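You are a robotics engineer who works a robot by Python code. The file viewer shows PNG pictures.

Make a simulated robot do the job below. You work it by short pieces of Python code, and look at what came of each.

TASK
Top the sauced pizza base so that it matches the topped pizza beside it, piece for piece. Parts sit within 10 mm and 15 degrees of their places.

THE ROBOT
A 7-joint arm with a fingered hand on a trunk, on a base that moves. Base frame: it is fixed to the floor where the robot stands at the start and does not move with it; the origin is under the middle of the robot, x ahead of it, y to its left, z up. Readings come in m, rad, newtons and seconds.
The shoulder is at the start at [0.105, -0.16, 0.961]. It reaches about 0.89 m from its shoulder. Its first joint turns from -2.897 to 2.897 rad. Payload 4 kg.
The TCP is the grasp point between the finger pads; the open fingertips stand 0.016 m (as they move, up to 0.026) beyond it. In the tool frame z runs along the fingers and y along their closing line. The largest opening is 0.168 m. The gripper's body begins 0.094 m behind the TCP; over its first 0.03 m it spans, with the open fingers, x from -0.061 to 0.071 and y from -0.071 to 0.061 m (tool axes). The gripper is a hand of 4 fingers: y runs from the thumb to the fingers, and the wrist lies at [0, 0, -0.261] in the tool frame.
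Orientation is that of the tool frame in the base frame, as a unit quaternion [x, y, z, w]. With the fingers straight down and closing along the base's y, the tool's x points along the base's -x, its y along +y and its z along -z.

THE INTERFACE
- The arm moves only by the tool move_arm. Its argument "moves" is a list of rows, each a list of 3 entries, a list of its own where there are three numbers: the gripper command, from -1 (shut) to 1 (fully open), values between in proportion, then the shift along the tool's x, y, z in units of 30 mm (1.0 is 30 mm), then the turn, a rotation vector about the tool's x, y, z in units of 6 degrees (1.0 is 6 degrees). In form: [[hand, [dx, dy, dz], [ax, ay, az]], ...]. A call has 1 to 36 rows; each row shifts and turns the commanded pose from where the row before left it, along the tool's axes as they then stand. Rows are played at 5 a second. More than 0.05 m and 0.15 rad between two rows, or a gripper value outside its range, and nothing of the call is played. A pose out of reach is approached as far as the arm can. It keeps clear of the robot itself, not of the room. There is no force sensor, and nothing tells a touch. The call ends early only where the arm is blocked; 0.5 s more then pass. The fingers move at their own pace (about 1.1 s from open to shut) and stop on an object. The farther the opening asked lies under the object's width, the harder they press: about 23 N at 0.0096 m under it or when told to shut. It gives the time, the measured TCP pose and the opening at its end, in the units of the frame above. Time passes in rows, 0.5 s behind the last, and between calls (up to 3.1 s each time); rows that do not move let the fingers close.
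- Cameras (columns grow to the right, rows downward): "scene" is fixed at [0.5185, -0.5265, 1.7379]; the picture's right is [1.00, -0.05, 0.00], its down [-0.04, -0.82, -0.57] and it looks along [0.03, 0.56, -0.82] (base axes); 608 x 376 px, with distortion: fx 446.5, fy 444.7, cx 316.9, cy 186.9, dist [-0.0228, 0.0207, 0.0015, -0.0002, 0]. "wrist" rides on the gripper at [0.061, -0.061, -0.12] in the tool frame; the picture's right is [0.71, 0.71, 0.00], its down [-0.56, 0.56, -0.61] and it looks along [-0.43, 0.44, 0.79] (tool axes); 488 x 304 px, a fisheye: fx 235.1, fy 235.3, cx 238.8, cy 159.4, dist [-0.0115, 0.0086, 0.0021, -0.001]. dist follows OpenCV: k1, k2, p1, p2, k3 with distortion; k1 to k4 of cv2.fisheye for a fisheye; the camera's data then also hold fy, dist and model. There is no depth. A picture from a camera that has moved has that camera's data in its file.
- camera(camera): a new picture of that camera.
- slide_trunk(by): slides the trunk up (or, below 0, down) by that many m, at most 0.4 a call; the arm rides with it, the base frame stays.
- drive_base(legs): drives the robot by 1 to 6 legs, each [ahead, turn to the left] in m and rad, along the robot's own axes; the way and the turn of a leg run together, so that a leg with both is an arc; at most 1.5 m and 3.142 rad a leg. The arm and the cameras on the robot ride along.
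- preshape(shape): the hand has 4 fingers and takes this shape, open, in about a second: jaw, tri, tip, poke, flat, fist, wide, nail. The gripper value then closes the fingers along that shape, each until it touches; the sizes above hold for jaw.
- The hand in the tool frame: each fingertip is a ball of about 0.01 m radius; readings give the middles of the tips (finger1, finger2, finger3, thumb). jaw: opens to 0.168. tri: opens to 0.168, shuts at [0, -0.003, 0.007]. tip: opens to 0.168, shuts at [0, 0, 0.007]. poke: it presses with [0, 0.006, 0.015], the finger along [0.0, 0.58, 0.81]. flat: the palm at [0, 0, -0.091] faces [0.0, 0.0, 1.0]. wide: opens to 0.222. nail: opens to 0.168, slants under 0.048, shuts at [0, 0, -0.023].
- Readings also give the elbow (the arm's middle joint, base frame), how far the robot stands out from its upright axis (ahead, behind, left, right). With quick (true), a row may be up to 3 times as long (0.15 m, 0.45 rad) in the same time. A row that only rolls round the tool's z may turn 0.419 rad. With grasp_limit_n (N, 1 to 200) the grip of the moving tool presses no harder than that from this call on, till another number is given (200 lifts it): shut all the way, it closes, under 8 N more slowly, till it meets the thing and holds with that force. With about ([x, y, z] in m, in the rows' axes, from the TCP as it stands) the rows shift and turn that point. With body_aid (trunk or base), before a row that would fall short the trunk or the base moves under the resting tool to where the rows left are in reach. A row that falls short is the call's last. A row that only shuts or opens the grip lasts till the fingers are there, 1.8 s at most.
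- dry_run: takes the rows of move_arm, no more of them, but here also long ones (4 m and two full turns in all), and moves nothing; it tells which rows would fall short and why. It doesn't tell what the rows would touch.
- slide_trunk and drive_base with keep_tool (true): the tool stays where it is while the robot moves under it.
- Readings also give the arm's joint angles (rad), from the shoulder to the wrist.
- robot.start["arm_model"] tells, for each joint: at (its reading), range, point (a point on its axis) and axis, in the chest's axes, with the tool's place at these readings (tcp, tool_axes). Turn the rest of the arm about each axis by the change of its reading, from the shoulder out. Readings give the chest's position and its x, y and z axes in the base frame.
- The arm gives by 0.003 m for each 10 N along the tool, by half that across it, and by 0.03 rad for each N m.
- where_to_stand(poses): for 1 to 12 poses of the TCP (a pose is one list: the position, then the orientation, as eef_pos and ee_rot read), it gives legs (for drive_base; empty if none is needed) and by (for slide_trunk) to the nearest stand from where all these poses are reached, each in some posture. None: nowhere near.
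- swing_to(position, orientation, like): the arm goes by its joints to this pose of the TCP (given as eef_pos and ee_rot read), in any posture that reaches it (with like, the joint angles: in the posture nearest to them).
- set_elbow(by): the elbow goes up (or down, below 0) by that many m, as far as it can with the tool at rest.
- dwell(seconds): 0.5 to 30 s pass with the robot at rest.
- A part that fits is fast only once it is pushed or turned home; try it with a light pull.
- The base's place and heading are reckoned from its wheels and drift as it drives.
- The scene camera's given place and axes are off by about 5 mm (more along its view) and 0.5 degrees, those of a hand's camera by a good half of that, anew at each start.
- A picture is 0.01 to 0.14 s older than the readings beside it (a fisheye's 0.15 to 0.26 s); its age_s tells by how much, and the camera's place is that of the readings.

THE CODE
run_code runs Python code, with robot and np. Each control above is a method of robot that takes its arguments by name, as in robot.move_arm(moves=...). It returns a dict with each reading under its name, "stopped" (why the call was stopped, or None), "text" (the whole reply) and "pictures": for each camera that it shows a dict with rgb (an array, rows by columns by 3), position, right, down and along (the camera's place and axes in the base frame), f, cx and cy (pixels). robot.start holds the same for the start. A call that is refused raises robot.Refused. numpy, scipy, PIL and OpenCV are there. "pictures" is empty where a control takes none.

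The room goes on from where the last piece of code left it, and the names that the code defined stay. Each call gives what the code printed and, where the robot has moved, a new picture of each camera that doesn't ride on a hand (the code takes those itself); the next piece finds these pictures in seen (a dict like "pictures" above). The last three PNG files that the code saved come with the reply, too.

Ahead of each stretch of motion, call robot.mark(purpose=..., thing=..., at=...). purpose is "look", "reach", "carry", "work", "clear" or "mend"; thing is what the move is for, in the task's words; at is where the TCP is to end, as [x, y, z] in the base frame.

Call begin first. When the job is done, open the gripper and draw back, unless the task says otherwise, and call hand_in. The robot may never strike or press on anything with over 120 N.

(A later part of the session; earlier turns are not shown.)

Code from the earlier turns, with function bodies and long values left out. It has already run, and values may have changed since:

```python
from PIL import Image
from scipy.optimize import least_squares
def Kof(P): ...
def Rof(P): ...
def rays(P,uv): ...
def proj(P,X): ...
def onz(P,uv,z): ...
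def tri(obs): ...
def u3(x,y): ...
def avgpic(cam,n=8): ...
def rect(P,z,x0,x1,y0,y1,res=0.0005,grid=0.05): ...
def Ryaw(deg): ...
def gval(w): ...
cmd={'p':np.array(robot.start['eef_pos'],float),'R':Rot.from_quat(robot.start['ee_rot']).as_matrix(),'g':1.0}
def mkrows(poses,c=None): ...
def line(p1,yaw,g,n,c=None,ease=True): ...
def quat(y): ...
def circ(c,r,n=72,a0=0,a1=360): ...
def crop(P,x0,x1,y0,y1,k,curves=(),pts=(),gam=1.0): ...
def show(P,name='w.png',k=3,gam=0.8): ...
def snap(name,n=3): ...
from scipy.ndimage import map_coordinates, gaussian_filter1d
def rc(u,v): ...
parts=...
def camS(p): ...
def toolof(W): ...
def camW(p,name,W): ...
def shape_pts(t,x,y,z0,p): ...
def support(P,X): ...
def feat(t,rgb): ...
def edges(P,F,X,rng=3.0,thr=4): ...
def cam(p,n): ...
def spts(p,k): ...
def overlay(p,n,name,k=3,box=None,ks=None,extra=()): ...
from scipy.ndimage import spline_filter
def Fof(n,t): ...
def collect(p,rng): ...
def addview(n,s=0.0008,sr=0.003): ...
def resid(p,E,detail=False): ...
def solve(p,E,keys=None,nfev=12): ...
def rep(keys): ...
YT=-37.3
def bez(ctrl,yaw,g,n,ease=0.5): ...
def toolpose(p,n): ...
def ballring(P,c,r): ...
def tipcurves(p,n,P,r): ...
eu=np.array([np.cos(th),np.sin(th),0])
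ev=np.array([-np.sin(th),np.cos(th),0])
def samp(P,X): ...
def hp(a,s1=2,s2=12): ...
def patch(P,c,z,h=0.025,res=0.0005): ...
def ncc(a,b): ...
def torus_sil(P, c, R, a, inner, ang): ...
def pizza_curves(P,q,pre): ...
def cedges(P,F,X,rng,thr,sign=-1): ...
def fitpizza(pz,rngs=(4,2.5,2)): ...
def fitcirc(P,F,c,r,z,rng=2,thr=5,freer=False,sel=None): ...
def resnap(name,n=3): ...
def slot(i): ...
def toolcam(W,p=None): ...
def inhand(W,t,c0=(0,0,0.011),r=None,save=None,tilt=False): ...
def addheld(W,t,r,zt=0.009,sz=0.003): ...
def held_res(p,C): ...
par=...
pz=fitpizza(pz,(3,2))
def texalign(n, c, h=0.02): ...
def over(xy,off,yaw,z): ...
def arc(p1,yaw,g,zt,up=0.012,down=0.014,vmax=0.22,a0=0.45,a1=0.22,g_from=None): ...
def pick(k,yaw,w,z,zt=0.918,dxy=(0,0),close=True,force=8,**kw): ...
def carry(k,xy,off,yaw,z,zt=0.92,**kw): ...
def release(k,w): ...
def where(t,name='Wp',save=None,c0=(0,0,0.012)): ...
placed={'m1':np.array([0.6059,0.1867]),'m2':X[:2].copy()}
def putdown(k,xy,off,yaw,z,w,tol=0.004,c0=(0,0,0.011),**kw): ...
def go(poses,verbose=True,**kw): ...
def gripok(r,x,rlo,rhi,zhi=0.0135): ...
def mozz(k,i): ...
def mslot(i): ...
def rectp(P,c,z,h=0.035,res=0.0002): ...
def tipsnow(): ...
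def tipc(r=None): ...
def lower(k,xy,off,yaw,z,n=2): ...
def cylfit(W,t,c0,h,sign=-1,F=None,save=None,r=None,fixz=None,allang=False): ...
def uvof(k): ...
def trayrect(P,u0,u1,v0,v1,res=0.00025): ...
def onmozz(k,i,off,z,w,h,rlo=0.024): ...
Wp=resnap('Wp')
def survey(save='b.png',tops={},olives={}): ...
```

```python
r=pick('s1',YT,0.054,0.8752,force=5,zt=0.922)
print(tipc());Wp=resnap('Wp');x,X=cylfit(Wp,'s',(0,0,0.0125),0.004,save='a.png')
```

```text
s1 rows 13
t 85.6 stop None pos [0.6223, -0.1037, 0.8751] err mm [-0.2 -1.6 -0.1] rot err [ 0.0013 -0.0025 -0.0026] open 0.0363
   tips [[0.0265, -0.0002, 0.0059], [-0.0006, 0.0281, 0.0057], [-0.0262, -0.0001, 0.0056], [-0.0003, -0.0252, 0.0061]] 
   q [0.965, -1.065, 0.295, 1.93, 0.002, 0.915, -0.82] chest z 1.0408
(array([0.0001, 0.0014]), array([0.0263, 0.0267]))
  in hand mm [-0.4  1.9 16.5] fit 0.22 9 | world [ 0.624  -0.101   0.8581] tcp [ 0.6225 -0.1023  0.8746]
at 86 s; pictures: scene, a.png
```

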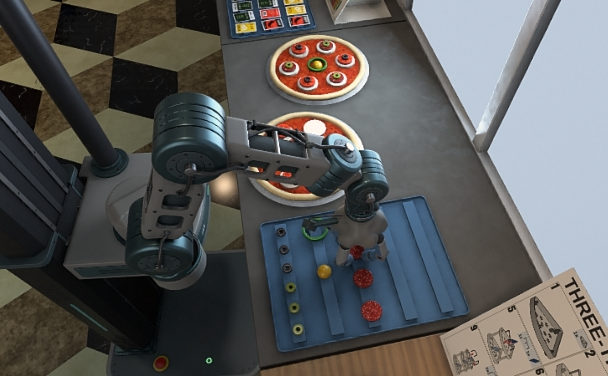

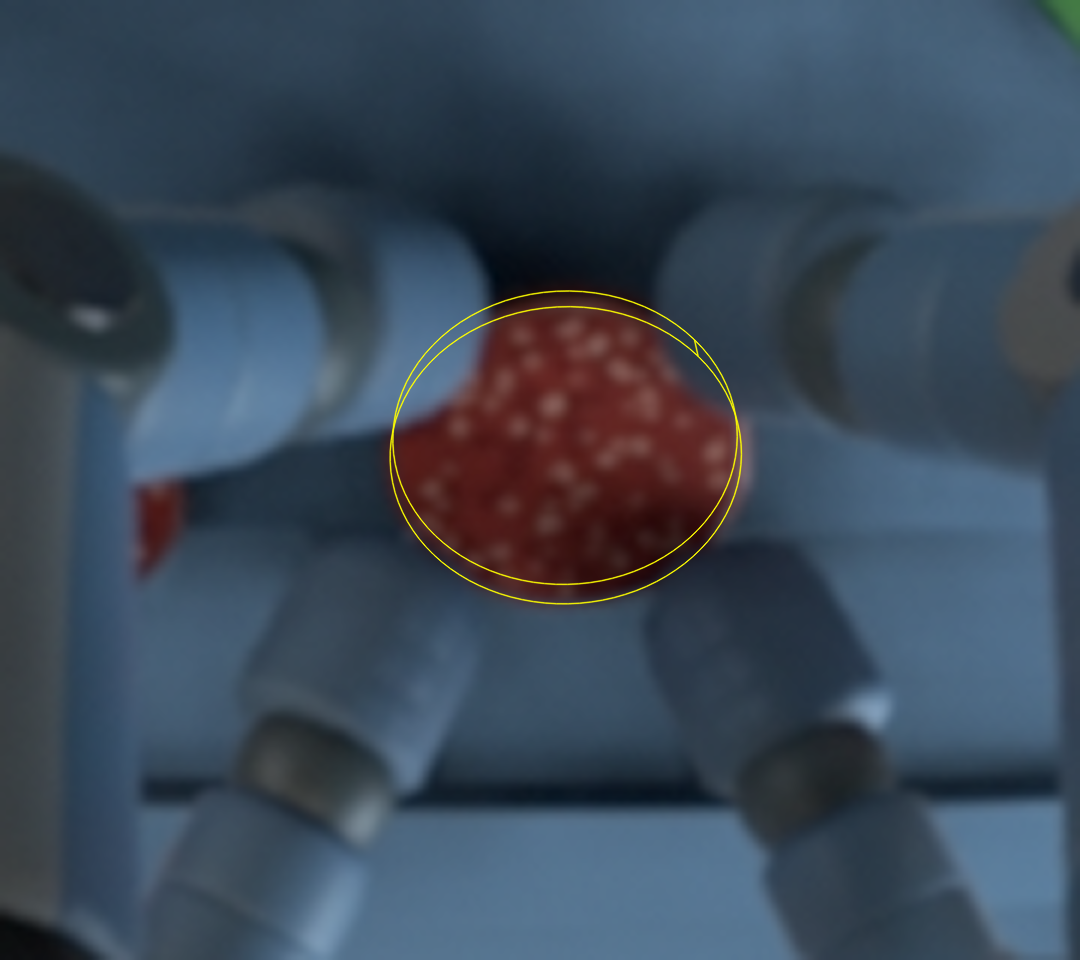

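```python
robot.mark(purpose='carry',thing='salami slice',at=[*slot(1).round(4).tolist(),0.885])
r=go(line(cmd['p']+[0,0,0.013],YT,-1.0,2))
print(tipc());Wp=resnap('Wp');x,X=cylfit(Wp,'s',(0,0,0.014),0.004,save='a.png')
```

```text
t 86.4 stop None pos [0.62, -0.1024, 0.8863] err mm [-2.5 -0.3 -1.9] rot err [ 0.      0.     -0.0026] open 0.0329
   tips [[0.0211, 0.0006, 0.0042], [0.0003, 0.0217, 0.0036], [-0.0202, -0.0003, 0.0036], [-0.0003, -0.0204, 0.0056]] 
   q [0.962, -1.063, 0.267, 1.922, 0.002, 0.951, -0.819] chest z 1.0408
(array([0.0005, 0.0006]), array([0.0207, 0.021 ]))
  in hand mm [ 1.4  0.8 19.6] fit 0.26 7 | world [ 0.621  -0.1005  0.8679] tcp [ 0.6217 -0.102   0.8875]
at 86 s; pictures: scene, a.png
```

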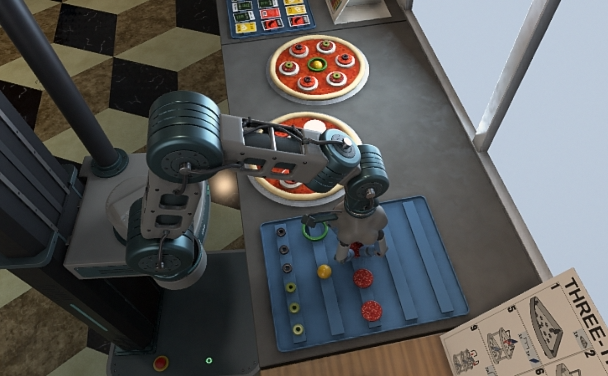

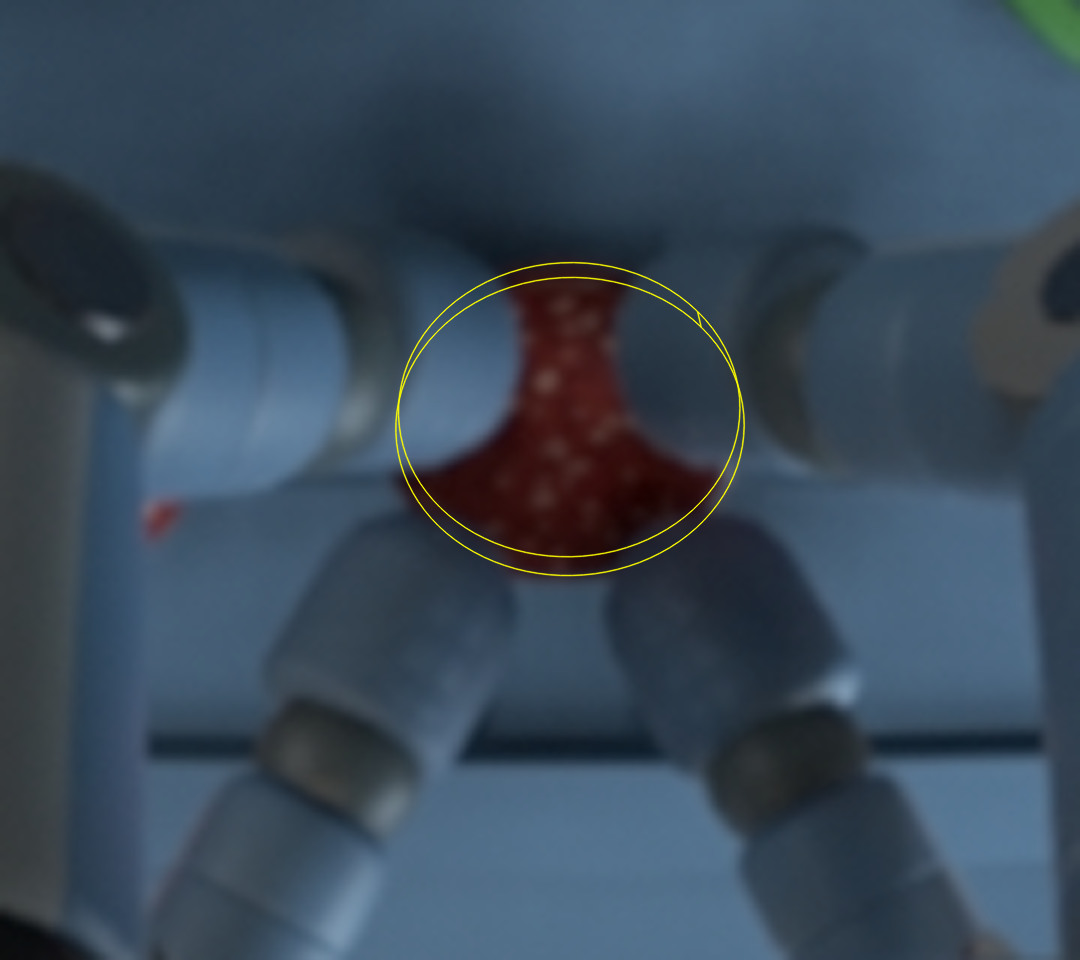

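```python
print(tipsnow());Wp=resnap('Wp');x,X=cylfit(Wp,'s',(0,0,0.026),0.004,save='a.png',fixz=toolof(Wp)[0][2]-0.8604)
Sn=avgpic('scene',3);PS=camS(par);PS['rgb']=Sn['rgb']
Image.fromarray(crop(PS,320,400,215,295,12,[(spts(par,'s1'),(255,255,0))],gam=0.8)).save('b.png')
```

```text
[[ 21.2  -1.    5.2]
 [ -0.2  20.4   5.2]
 [-20.8  -1.7   5.2]
 [  0.5 -21.6   6.2]]
  in hand mm [ 0.1  4.7 27.1] fit 0.2 5 | world [ 0.6245 -0.0982  0.8604] tcp [ 0.6217 -0.102   0.8875]
noise 1.084180109297506
at 86 s; pictures: scene, a.png, b.png
```

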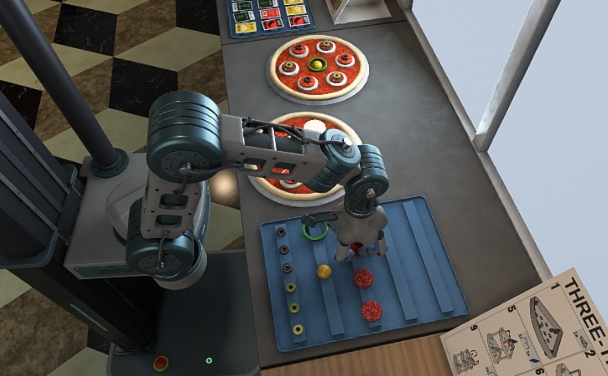

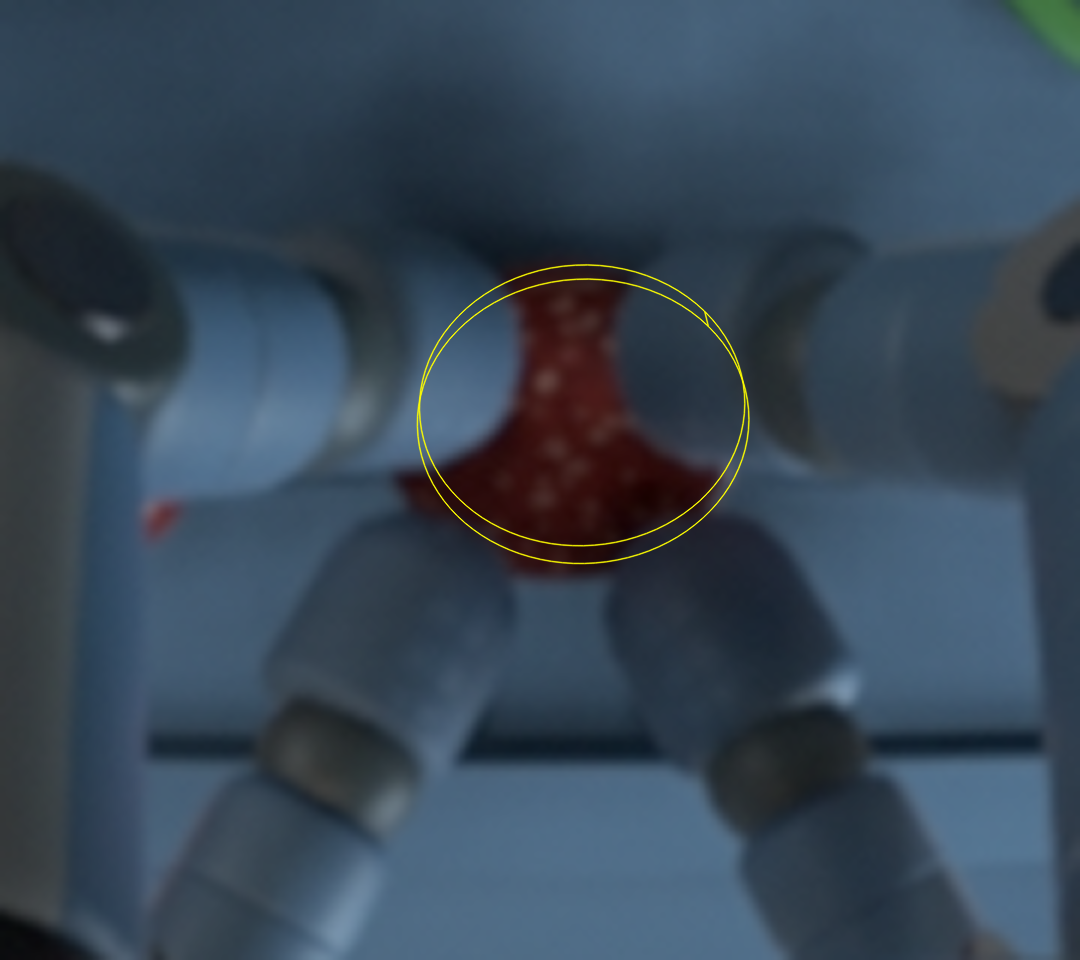

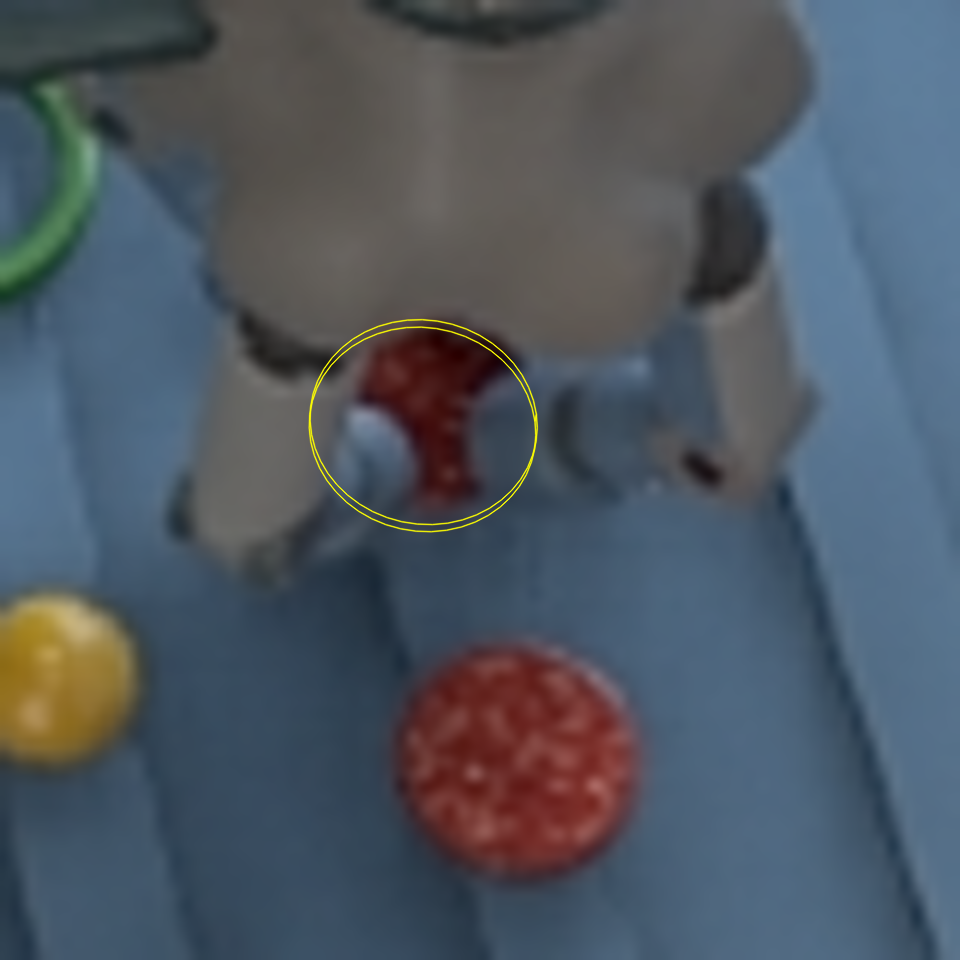

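```python
p=cmd['p'].copy();R=cmd['R']
a=np.array([p[0],p[1],0.8812]);b=np.array([p[0]+0.0005,p[1]+0.0007,0.8730])
robot.mark(purpose='mend',thing='salami slice',at=b.round(4).tolist())
r=go([(a,R,-1.0),(a,R,gval(0.054)),((a+b)/2,R,gval(0.054)),(b,R,gval(0.054)),(b,R,gval(0.054))])
Wp=resnap('Wp');x,X=cylfit(Wp,'s',(0,0,0.012),0.004,save='a.png',fixz=toolof(Wp)[0][2]-0.8604,allang=True)
```

```text
t 88.3 stop None pos [0.6212, -0.1011, 0.8728] err mm [-1.8  0.3 -0.2] rot err [ 0.      0.     -0.0026] open 0.0538
   tips [[0.0358, -0.0002, 0.0065], [-0.0002, 0.0352, 0.0071], [-0.0366, -0.0006, 0.0067], [-0.0004, -0.0362, 0.0074]] 
   q [0.958, -1.059, 0.298, 1.936, 0.002, 0.906, -0.819] chest z 1.0408
  in hand mm [ 0.8 -2.3 12. ] fit 0.28 23 | world [ 0.6209 -0.1032  0.8604] tcp [ 0.6229 -0.1018  0.8724]
at 88 s; pictures: scene, a.png
```

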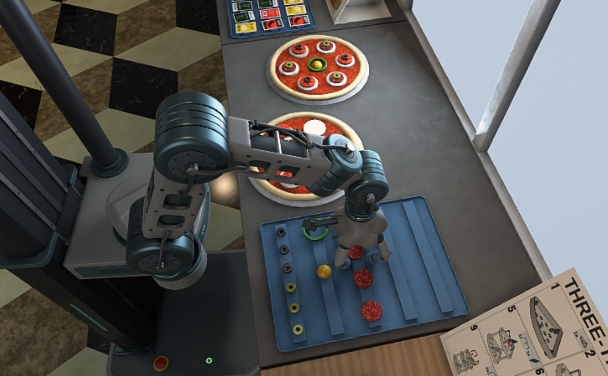

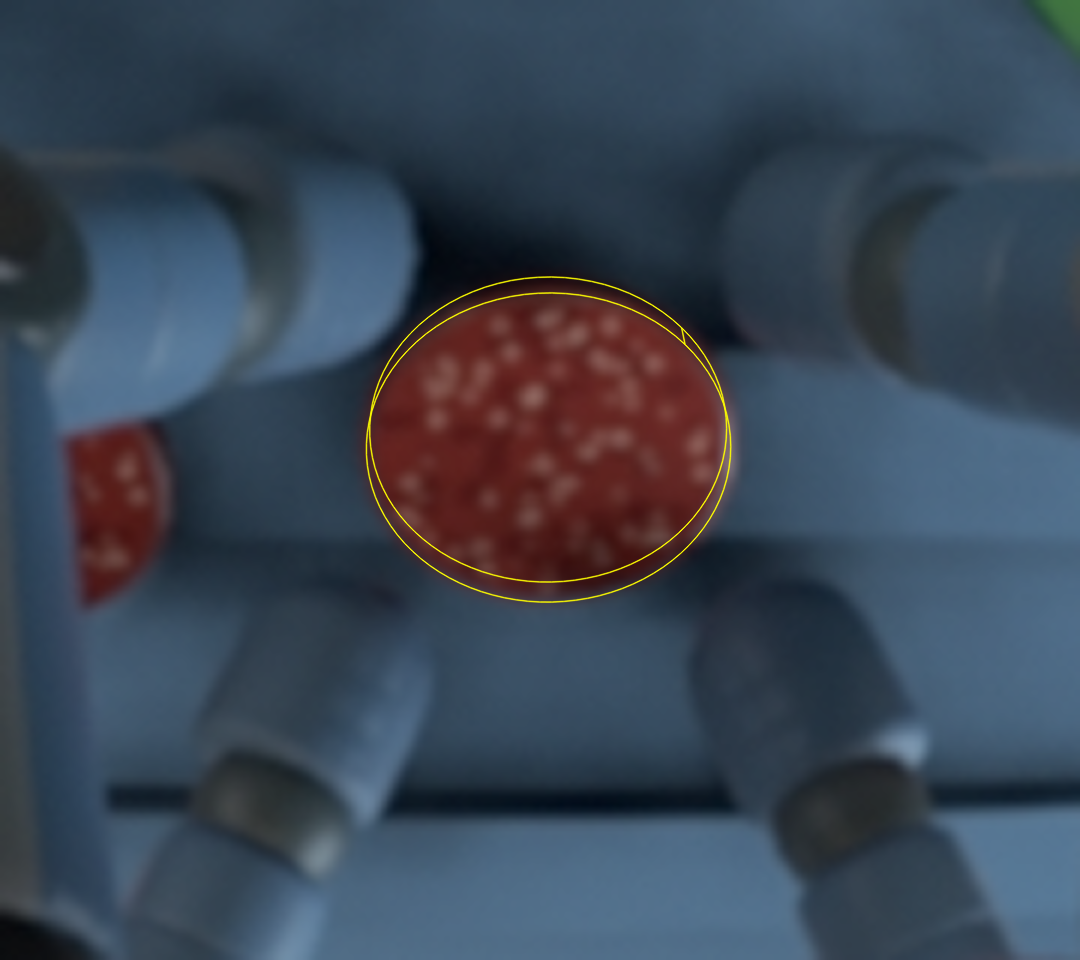

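```python
def railu(W,v0=0.026,v1=0.04):
    P=toolcam(W);z=toolof(W)[0][2]-par['zr'];us=np.arange(-0.025,0.025,0.0002);U,V=np.meshgrid(us,np.linspace(v0,v1,15))
    X=np.stack([(-U+V)/2**.5,(U+V)/2**.5,np.full_like(U,z)],-1);pr=samp(P,X)[...,2].mean(0);g=gaussian_filter1d(pr,3,order=1)
    m=np.abs(us+0.0125)<0.006;a=us[m][np.argmax(g[m])];m=np.abs(us-0.0125)<0.006;b=us[m][np.argmin(g[m])];return a*1000,b*1000
print(railu(Wp,0.022,0.027),railu(Wp))
b=cmd['p']-0.0005*eu+[0,0,-0.0008]
r=go([(b,cmd['R'],cmd['g']),(b,cmd['R'],-1.0)],grasp_limit_n=4)
print(tipc());Wp=resnap('Wp');x,X=cylfit(Wp,'s',(0,0,0.012),0.004,save='a.png',fixz=toolof(Wp)[0][2]-0.8604)
```

```text
(np.float64(-13.400000000000071), np.float64(11.199999999999779)) (np.float64(-12.20000000000008), np.float64(11.199999999999779))
t 89.6 stop None pos [0.6207, -0.1017, 0.8719] err mm [-1.8 -0.3 -0.3] rot err [ 0.      0.     -0.0026] open 0.0396
   tips [[0.0281, 0.0003, 0.0062], [-0.0003, 0.0281, 0.0062], [-0.0293, -0.0001, 0.0057], [0.0001, -0.0283, 0.0063]] 
   q [0.96, -1.061, 0.298, 1.941, 0.002, 0.902, -0.817] chest z 1.0408
(array([-0.0006, -0.0001]), array([0.0287, 0.0282]))
  in hand mm [ 0.8  0.3 11.8] fit 0.25 12 | world [ 0.6213 -0.0997  0.8604] tcp [ 0.6218 -0.1005  0.8722]
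at 90 s; pictures: scene, a.png
```

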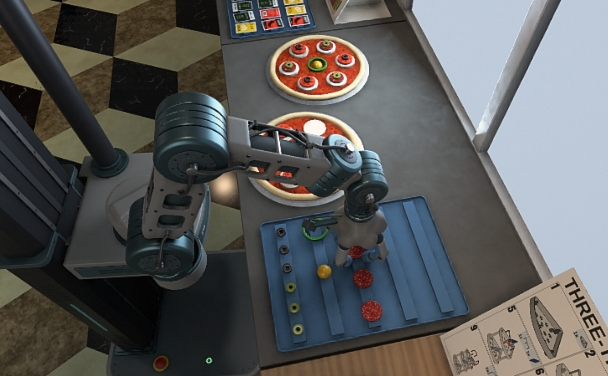

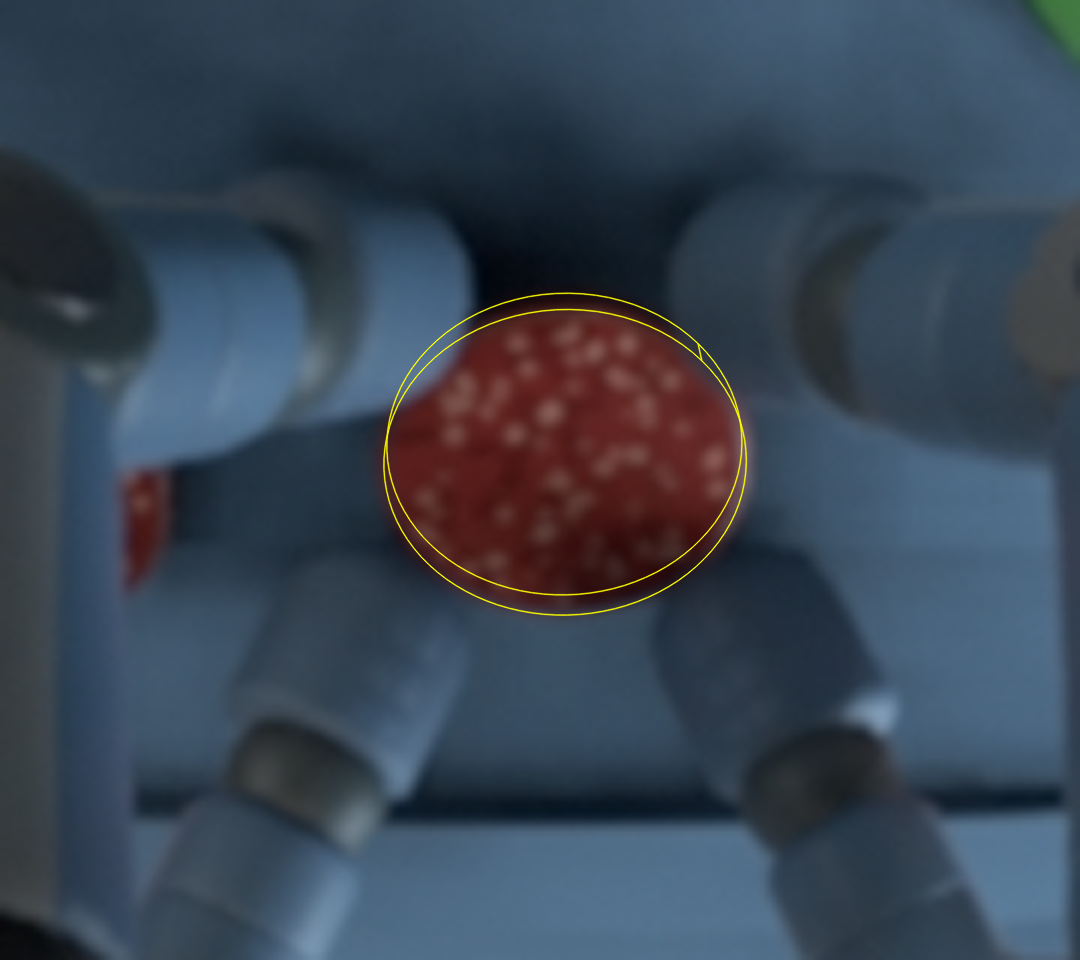

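```python
robot.mark(purpose='carry',thing='salami slice',at=[*slot(1).round(4).tolist(),0.885])
r=go(line(cmd['p']+[0,0,0.013],YT,-1.0,2))
print(tipc());Wp=resnap('Wp');x,X=cylfit(Wp,'s',(0,0,0.012),0.004,save='a.png')
```

```text
t 90.3 stop None pos [0.6212, -0.1011, 0.8835] err mm [-1.3  0.3 -1.7] rot err [ 0.0013 -0.0025 -0.0026] open 0.04
   tips [[0.0281, 0.0003, 0.0062], [-0.0003, 0.0281, 0.0062], [-0.0293, -0.0001, 0.0057], [0.0001, -0.0283, 0.0063]] 
   q [0.956, -1.056, 0.274, 1.925, 0.002, 0.939, -0.819] chest z 1.0408
(array([-0.0006, -0.0001]), array([0.0287, 0.0282]))
  in hand mm [-0.8  2.1 14.1] fit 0.21 12 | world [ 0.6253 -0.1011  0.8691] tcp [ 0.6233 -0.1023  0.8832]
at 90 s; pictures: scene, a.png
```

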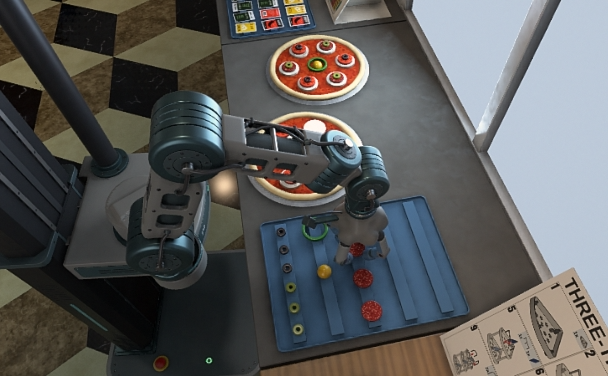

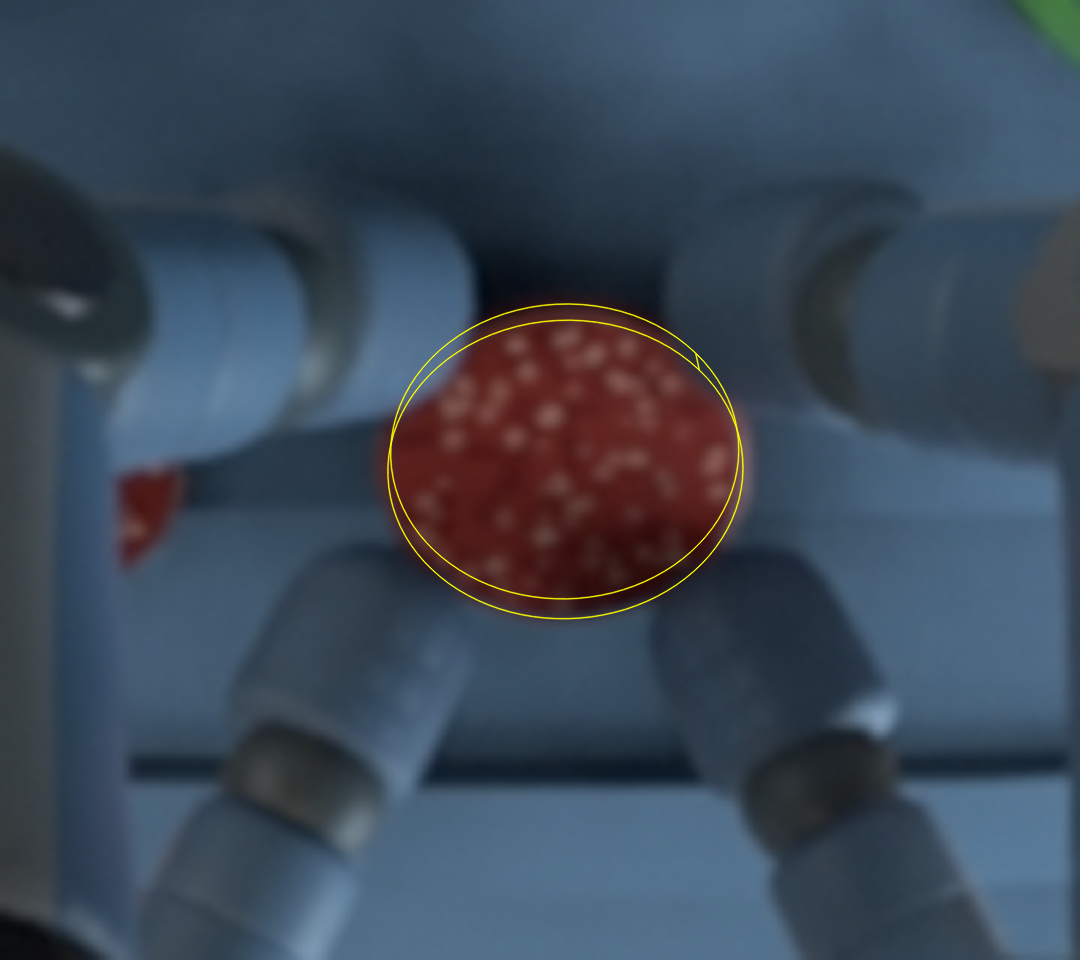

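```python
ok=onmozz('s1',1,np.array([0.0,0.0004]),0.8843,0.050,0.004)
if ok:
    r=pick('s2',YT,0.054,0.8724,force=4,zt=0.922,dxy=(-0.0005*eu)[:2])
    print(tipc());Wp=resnap('Wp');x,X=cylfit(Wp,'s',(0,0,0.012),0.004,save='b.png',fixz=toolof(Wp)[0][2]-0.8604)
```

```text
s1 rows 13
t 93.4 stop None pos [0.5544, 0.2508, 0.8852] err mm [-0.1  0.6  0.9] rot err [ 0.      0.     -0.0026] open 0.04
   tips [[0.0281, 0.0003, 0.0062], [-0.0003, 0.0281, 0.0062], [-0.0293, -0.0001, 0.0057], [0.0001, -0.0283, 0.0063]] 
   q [0.346, -1.279, 0.356, 1.798, 0.002, 0.988, 0.014] chest z 1.0408
  tips [-0.0006 -0.0001] [0.0287 0.0282]
t 94.5 stop None pos [0.5541, 0.251, 0.8854] err mm [-0.4  0.8  1.1] rot err [ 0.      0.     -0.0026] open 0.0495
   tips [[0.0339, 0.0007, 0.0064], [0.0001, 0.0339, 0.0066], [-0.0337, -0.0002, 0.0069], [0.0011, -0.0341, 0.0064]] 
   q [0.346, -1.279, 0.356, 1.799, 0.002, 0.988, 0.014] chest z 1.0408
  in hand mm [ 0.   0.8 17.1] fit 0.22 24 | world [0.5553 0.2514 0.8676] tcp [0.5549 0.2508 0.8847]
  lies off place mm [0.6 0.9]
s2 rows 17
t 98.5 stop None pos [0.6319, -0.1688, 0.8707] err mm [ 0.3 -1.4 -1.7] rot err [ 0.0013 -0.0025 -0.0026] open 0.04
   tips [[0.0302, 0.0002, 0.0071], [0.0, 0.0301, 0.0067], [-0.0296, 0.0003, 0.0078], [-0.0002, -0.029, 0.0068]] 
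   q [1.016, -0.946, 0.349, 1.862, 0.0, 0.927, -0.988] chest z 1.0409
(array([0.0003, 0.0005]), array([0.0299, 0.0295]))
  in hand mm [-0.1  1.5 11.4] fit 0.16 11 | world [ 0.6313 -0.1672  0.8604] tcp [ 0.6303 -0.1683  0.8718]
at 99 s; pictures: scene, a.png, b.png
```

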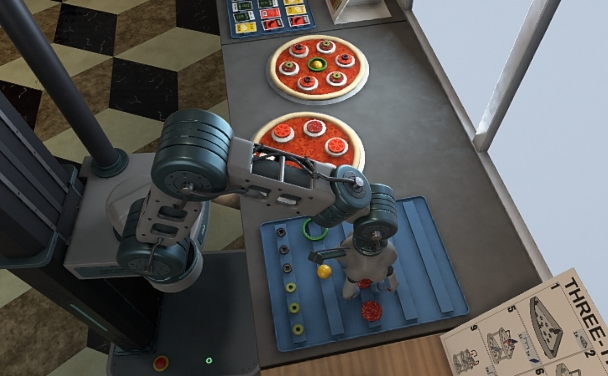

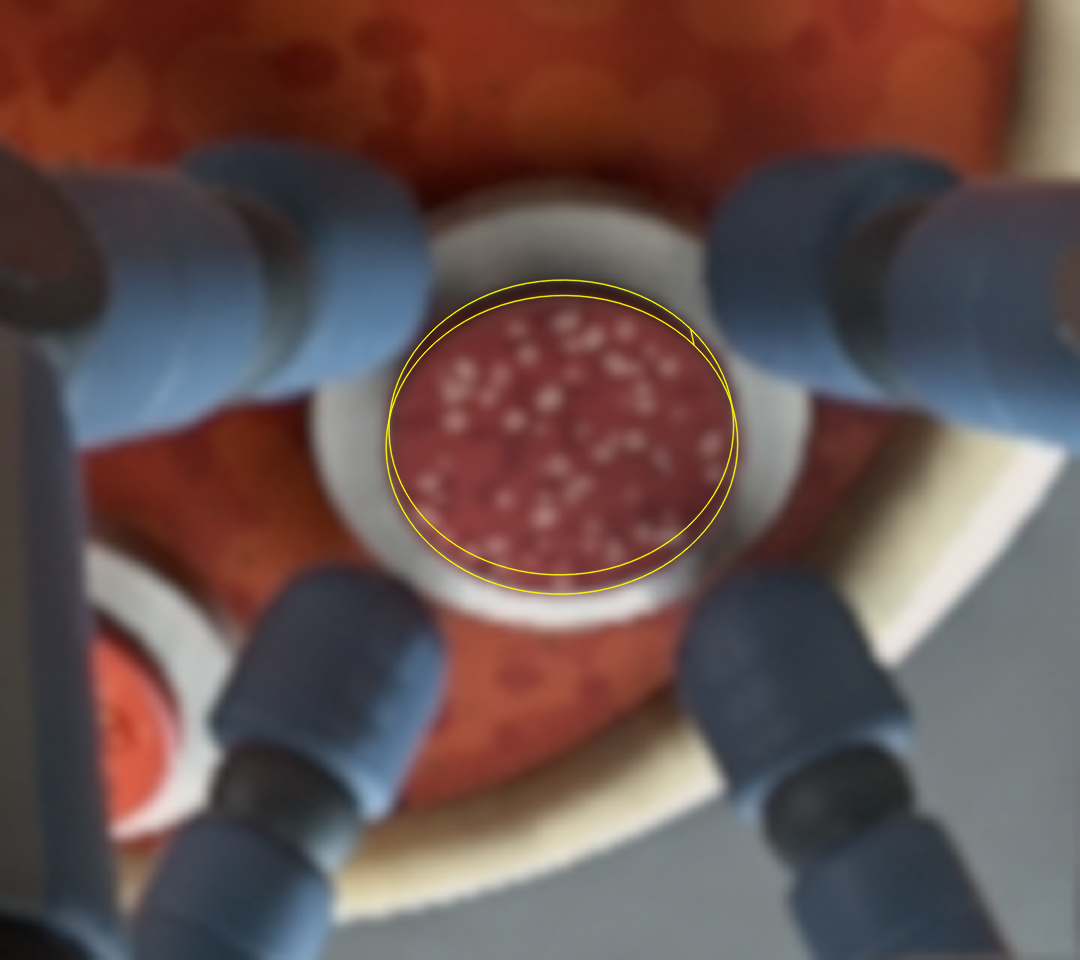

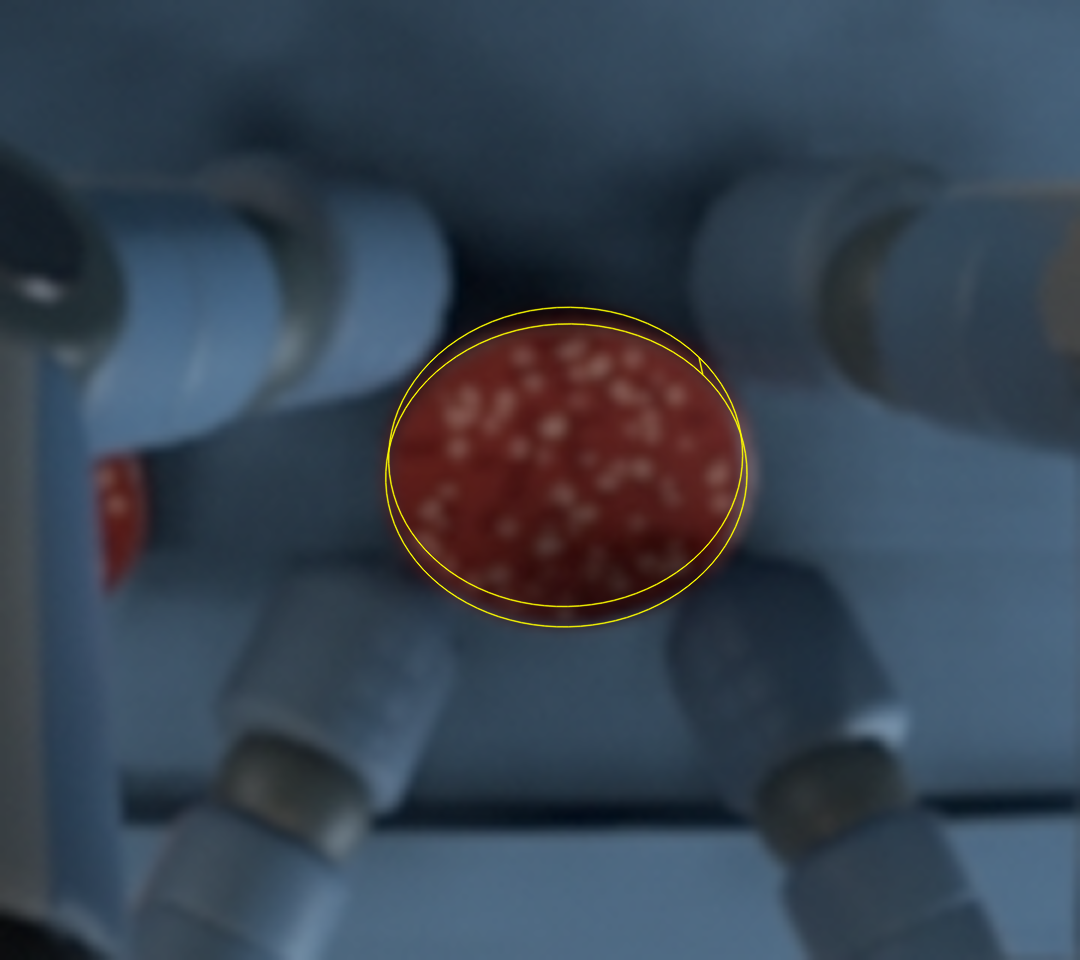

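```python
print(tipsnow());Wp=resnap('Wp');x,X=cylfit(Wp,'s',(0,0,0.012),0.004,save='b.png',fixz=toolof(Wp)[0][2]-0.8604);print(railu(Wp))
```

```text
[[ 30.1  -1.1   8.4]
 [  0.3  29.1   8.4]
 [-29.1  -1.2   8.4]
 [  0.5 -30.1   8.4]]
  in hand mm [-0.   1.5 11.4] fit 0.19 11 | world [ 0.6313 -0.1671  0.8604] tcp [ 0.6303 -0.1683  0.8718]
(np.float64(-8.8000000000001), np.float64(13.599999999999765))
at 99 s; pictures: scene, b.png
```

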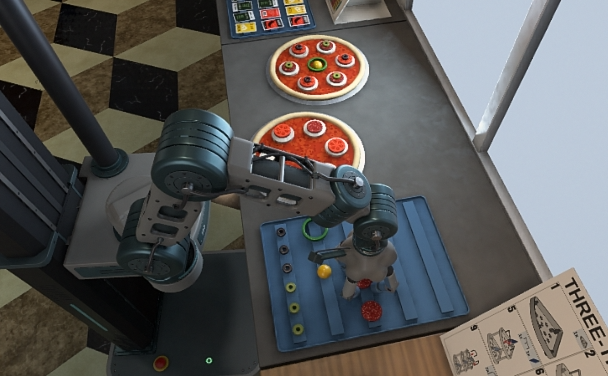

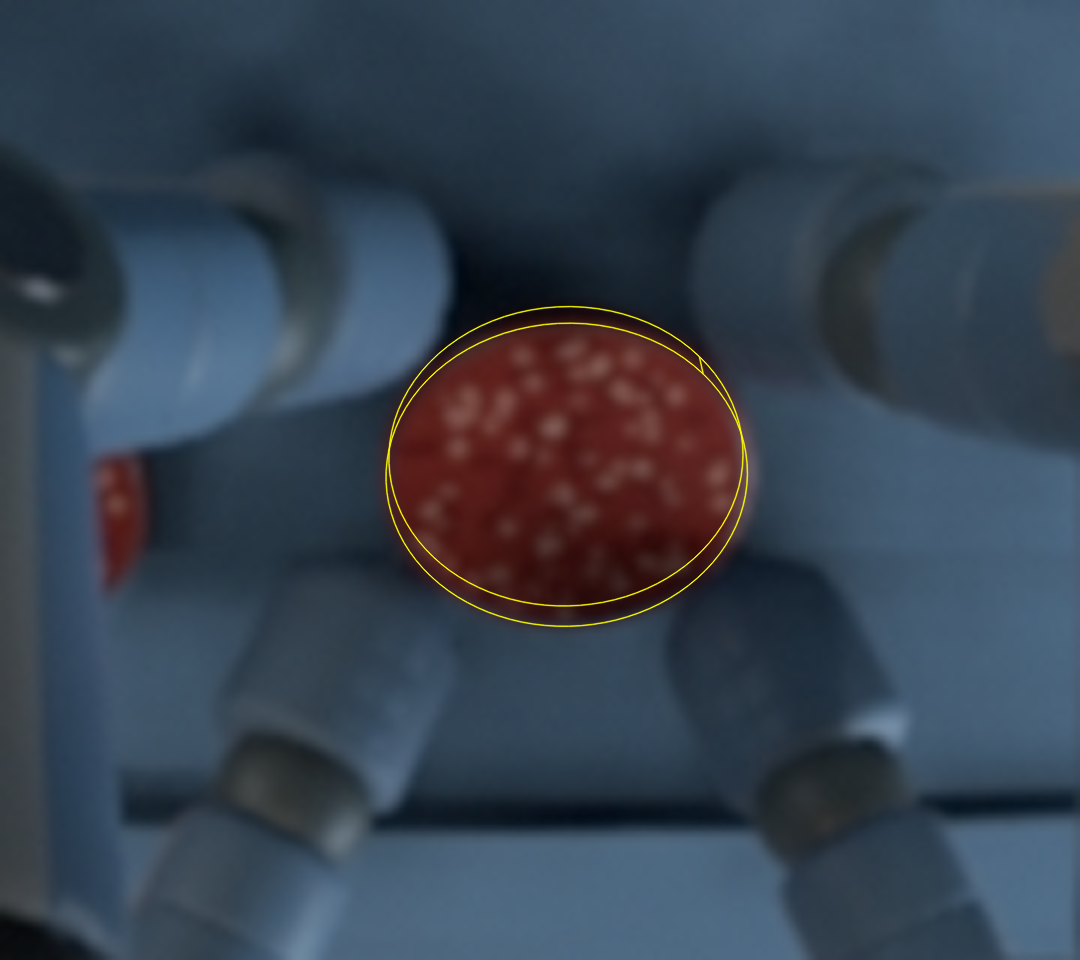

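```python
robot.mark(purpose='carry',thing='salami slice',at=[*slot(3).round(4).tolist(),0.885])
p=cmd['p'].copy()
r=go([(p+[0,0,dz],cmd['R'],-1.0) for dz in (0.0008,0.002,0.006,0.014)])
print(tipc());Wp=resnap('Wp');x,X=cylfit(Wp,'s',(0,0,0.012),0.004,save='a.png')
```

```text
t 99.7 stop None pos [0.6304, -0.1695, 0.885] err mm [-1.2 -2.1 -1.4] rot err [ 0.0013 -0.0025 -0.0026] open 0.0395
   tips [[0.0288, -0.0002, 0.0062], [0.0001, 0.0292, 0.0073], [-0.0279, -0.0001, 0.0057], [-0.0002, -0.0278, 0.0058]] 
   q [1.012, -0.941, 0.321, 1.852, 0.0, 0.967, -0.99] chest z 1.0409
(array([0.0004, 0.0007]), array([0.0284, 0.0285]))
  in hand mm [-0.3  1.9 13. ] fit 0.36 12 | world [ 0.6322 -0.1669  0.8726] tcp [ 0.6309 -0.1683  0.8855]
at 100 s; pictures: scene, a.png
```

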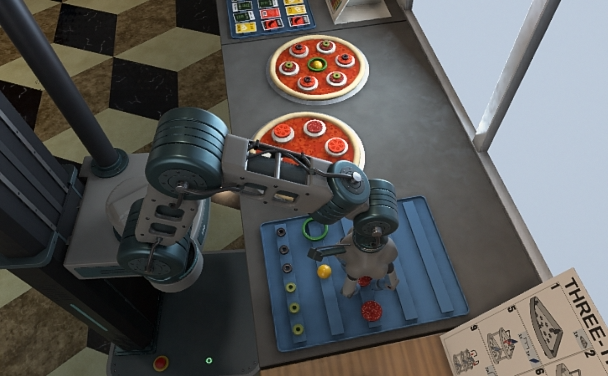

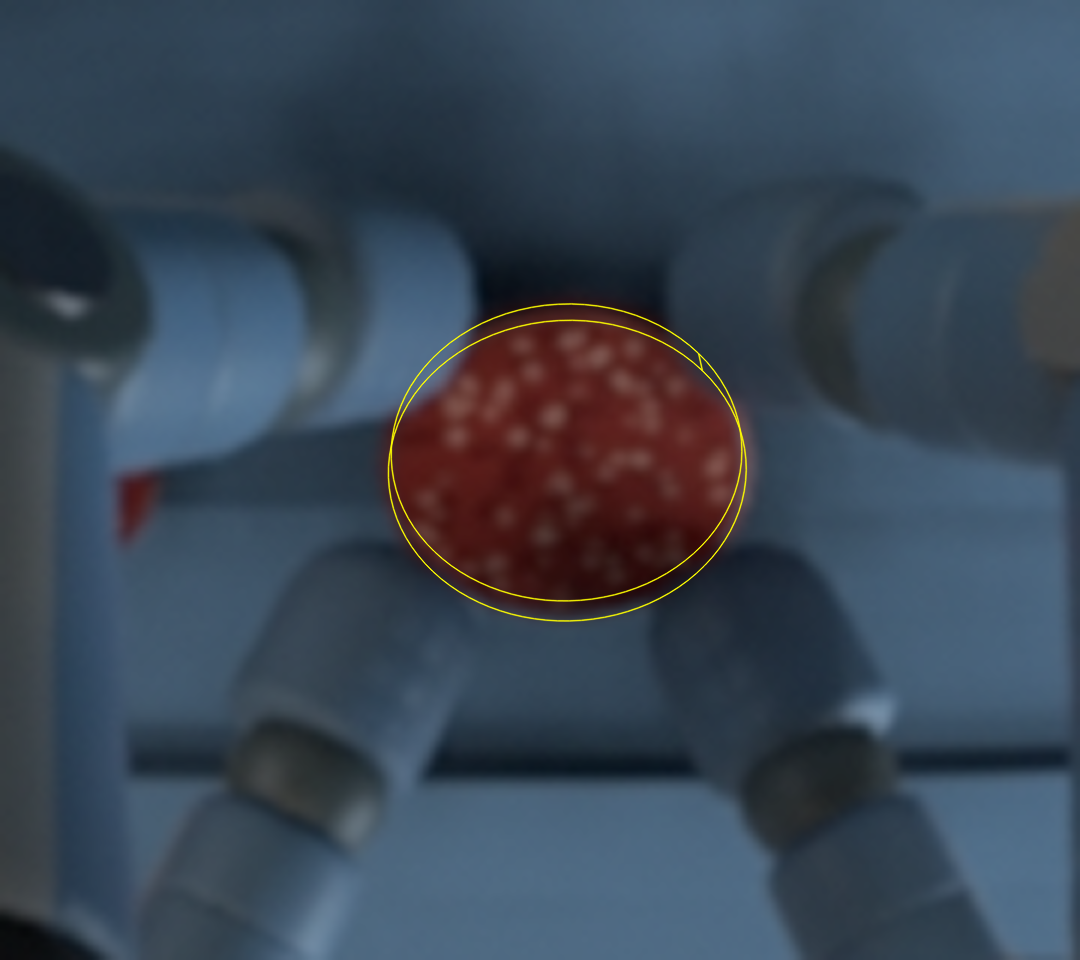

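```python
ok=onmozz('s2',3,np.array([0.0007,0.0008]),0.8843,0.050,0.004)
if ok:
    r=pick('s3',YT,0.054,0.8732,force=4,zt=0.922,dxy=(0.0003*eu+0.001*ev)[:2])
    print(tipc());Wp=resnap('Wp');x,X=cylfit(Wp,'s',(0,0,0.012),0.004,save='b.png',fixz=toolof(Wp)[0][2]-0.8604)
```

```text
s2 rows 14
t 102.8 stop None pos [0.4401, 0.1616, 0.8839] err mm [-0.8  0.5 -0.4] rot err [ 0.0025 -0.0051 -0.0045] open 0.0401
   tips [[0.0288, -0.0002, 0.0062], [0.0001, 0.028, 0.0065], [-0.0279, -0.0001, 0.0057], [-0.0002, -0.0278, 0.0058]] 
   q [0.442, -1.538, -0.056, 2.335, 0.003, 0.855, 0.176] chest z 1.0411
  tips [0.0004 0.0001] [0.0284 0.0279]
t 104.3 stop None pos [0.4403, 0.161, 0.8815] err mm [-0.6 -0.1 -2.8] rot err [ 0.0006 -0.0044 -0.0045] open 0.0484
   tips [[0.033, 0.0001, 0.0058], [-0.0005, 0.036, 0.0075], [-0.0326, 0.0003, 0.0075], [-0.0008, -0.0323, 0.0072]] 
   q [0.442, -1.538, -0.051, 2.34, 0.002, 0.85, 0.176] chest z 1.0408
  in hand mm [ 0.7 -0.6 15. ] fit 0.25 23 | world [0.4393 0.1609 0.866 ] tcp [0.4402 0.161  0.8811]
  lies off place mm [-1.6 -1.3]
s3 rows 17
t 108.9 stop None pos [0.6407, -0.2369, 0.8736] err mm [-0.1 -0.2  0.4] rot err [-0.0013 -0.0038 -0.0045] open 0.0368
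   tips [[0.0297, -0.0007, 0.0071], [-0.0005, 0.0291, 0.0058], [-0.026, 0.0001, 0.0072], [-0.0003, -0.0272, 0.0065]] 
   q [1.04, -0.808, 0.419, 1.747, 0.0, 0.974, -1.15] chest z 1.0408
(array([0.0019, 0.001 ]), array([0.0278, 0.0282]))
  in hand mm [ 2.1  1.8 13.1] fit 0.37 12 | world [ 0.638  -0.2335  0.8604] tcp [ 0.6386 -0.2362  0.8735]
at 109 s; pictures: scene, a.png, b.png
```

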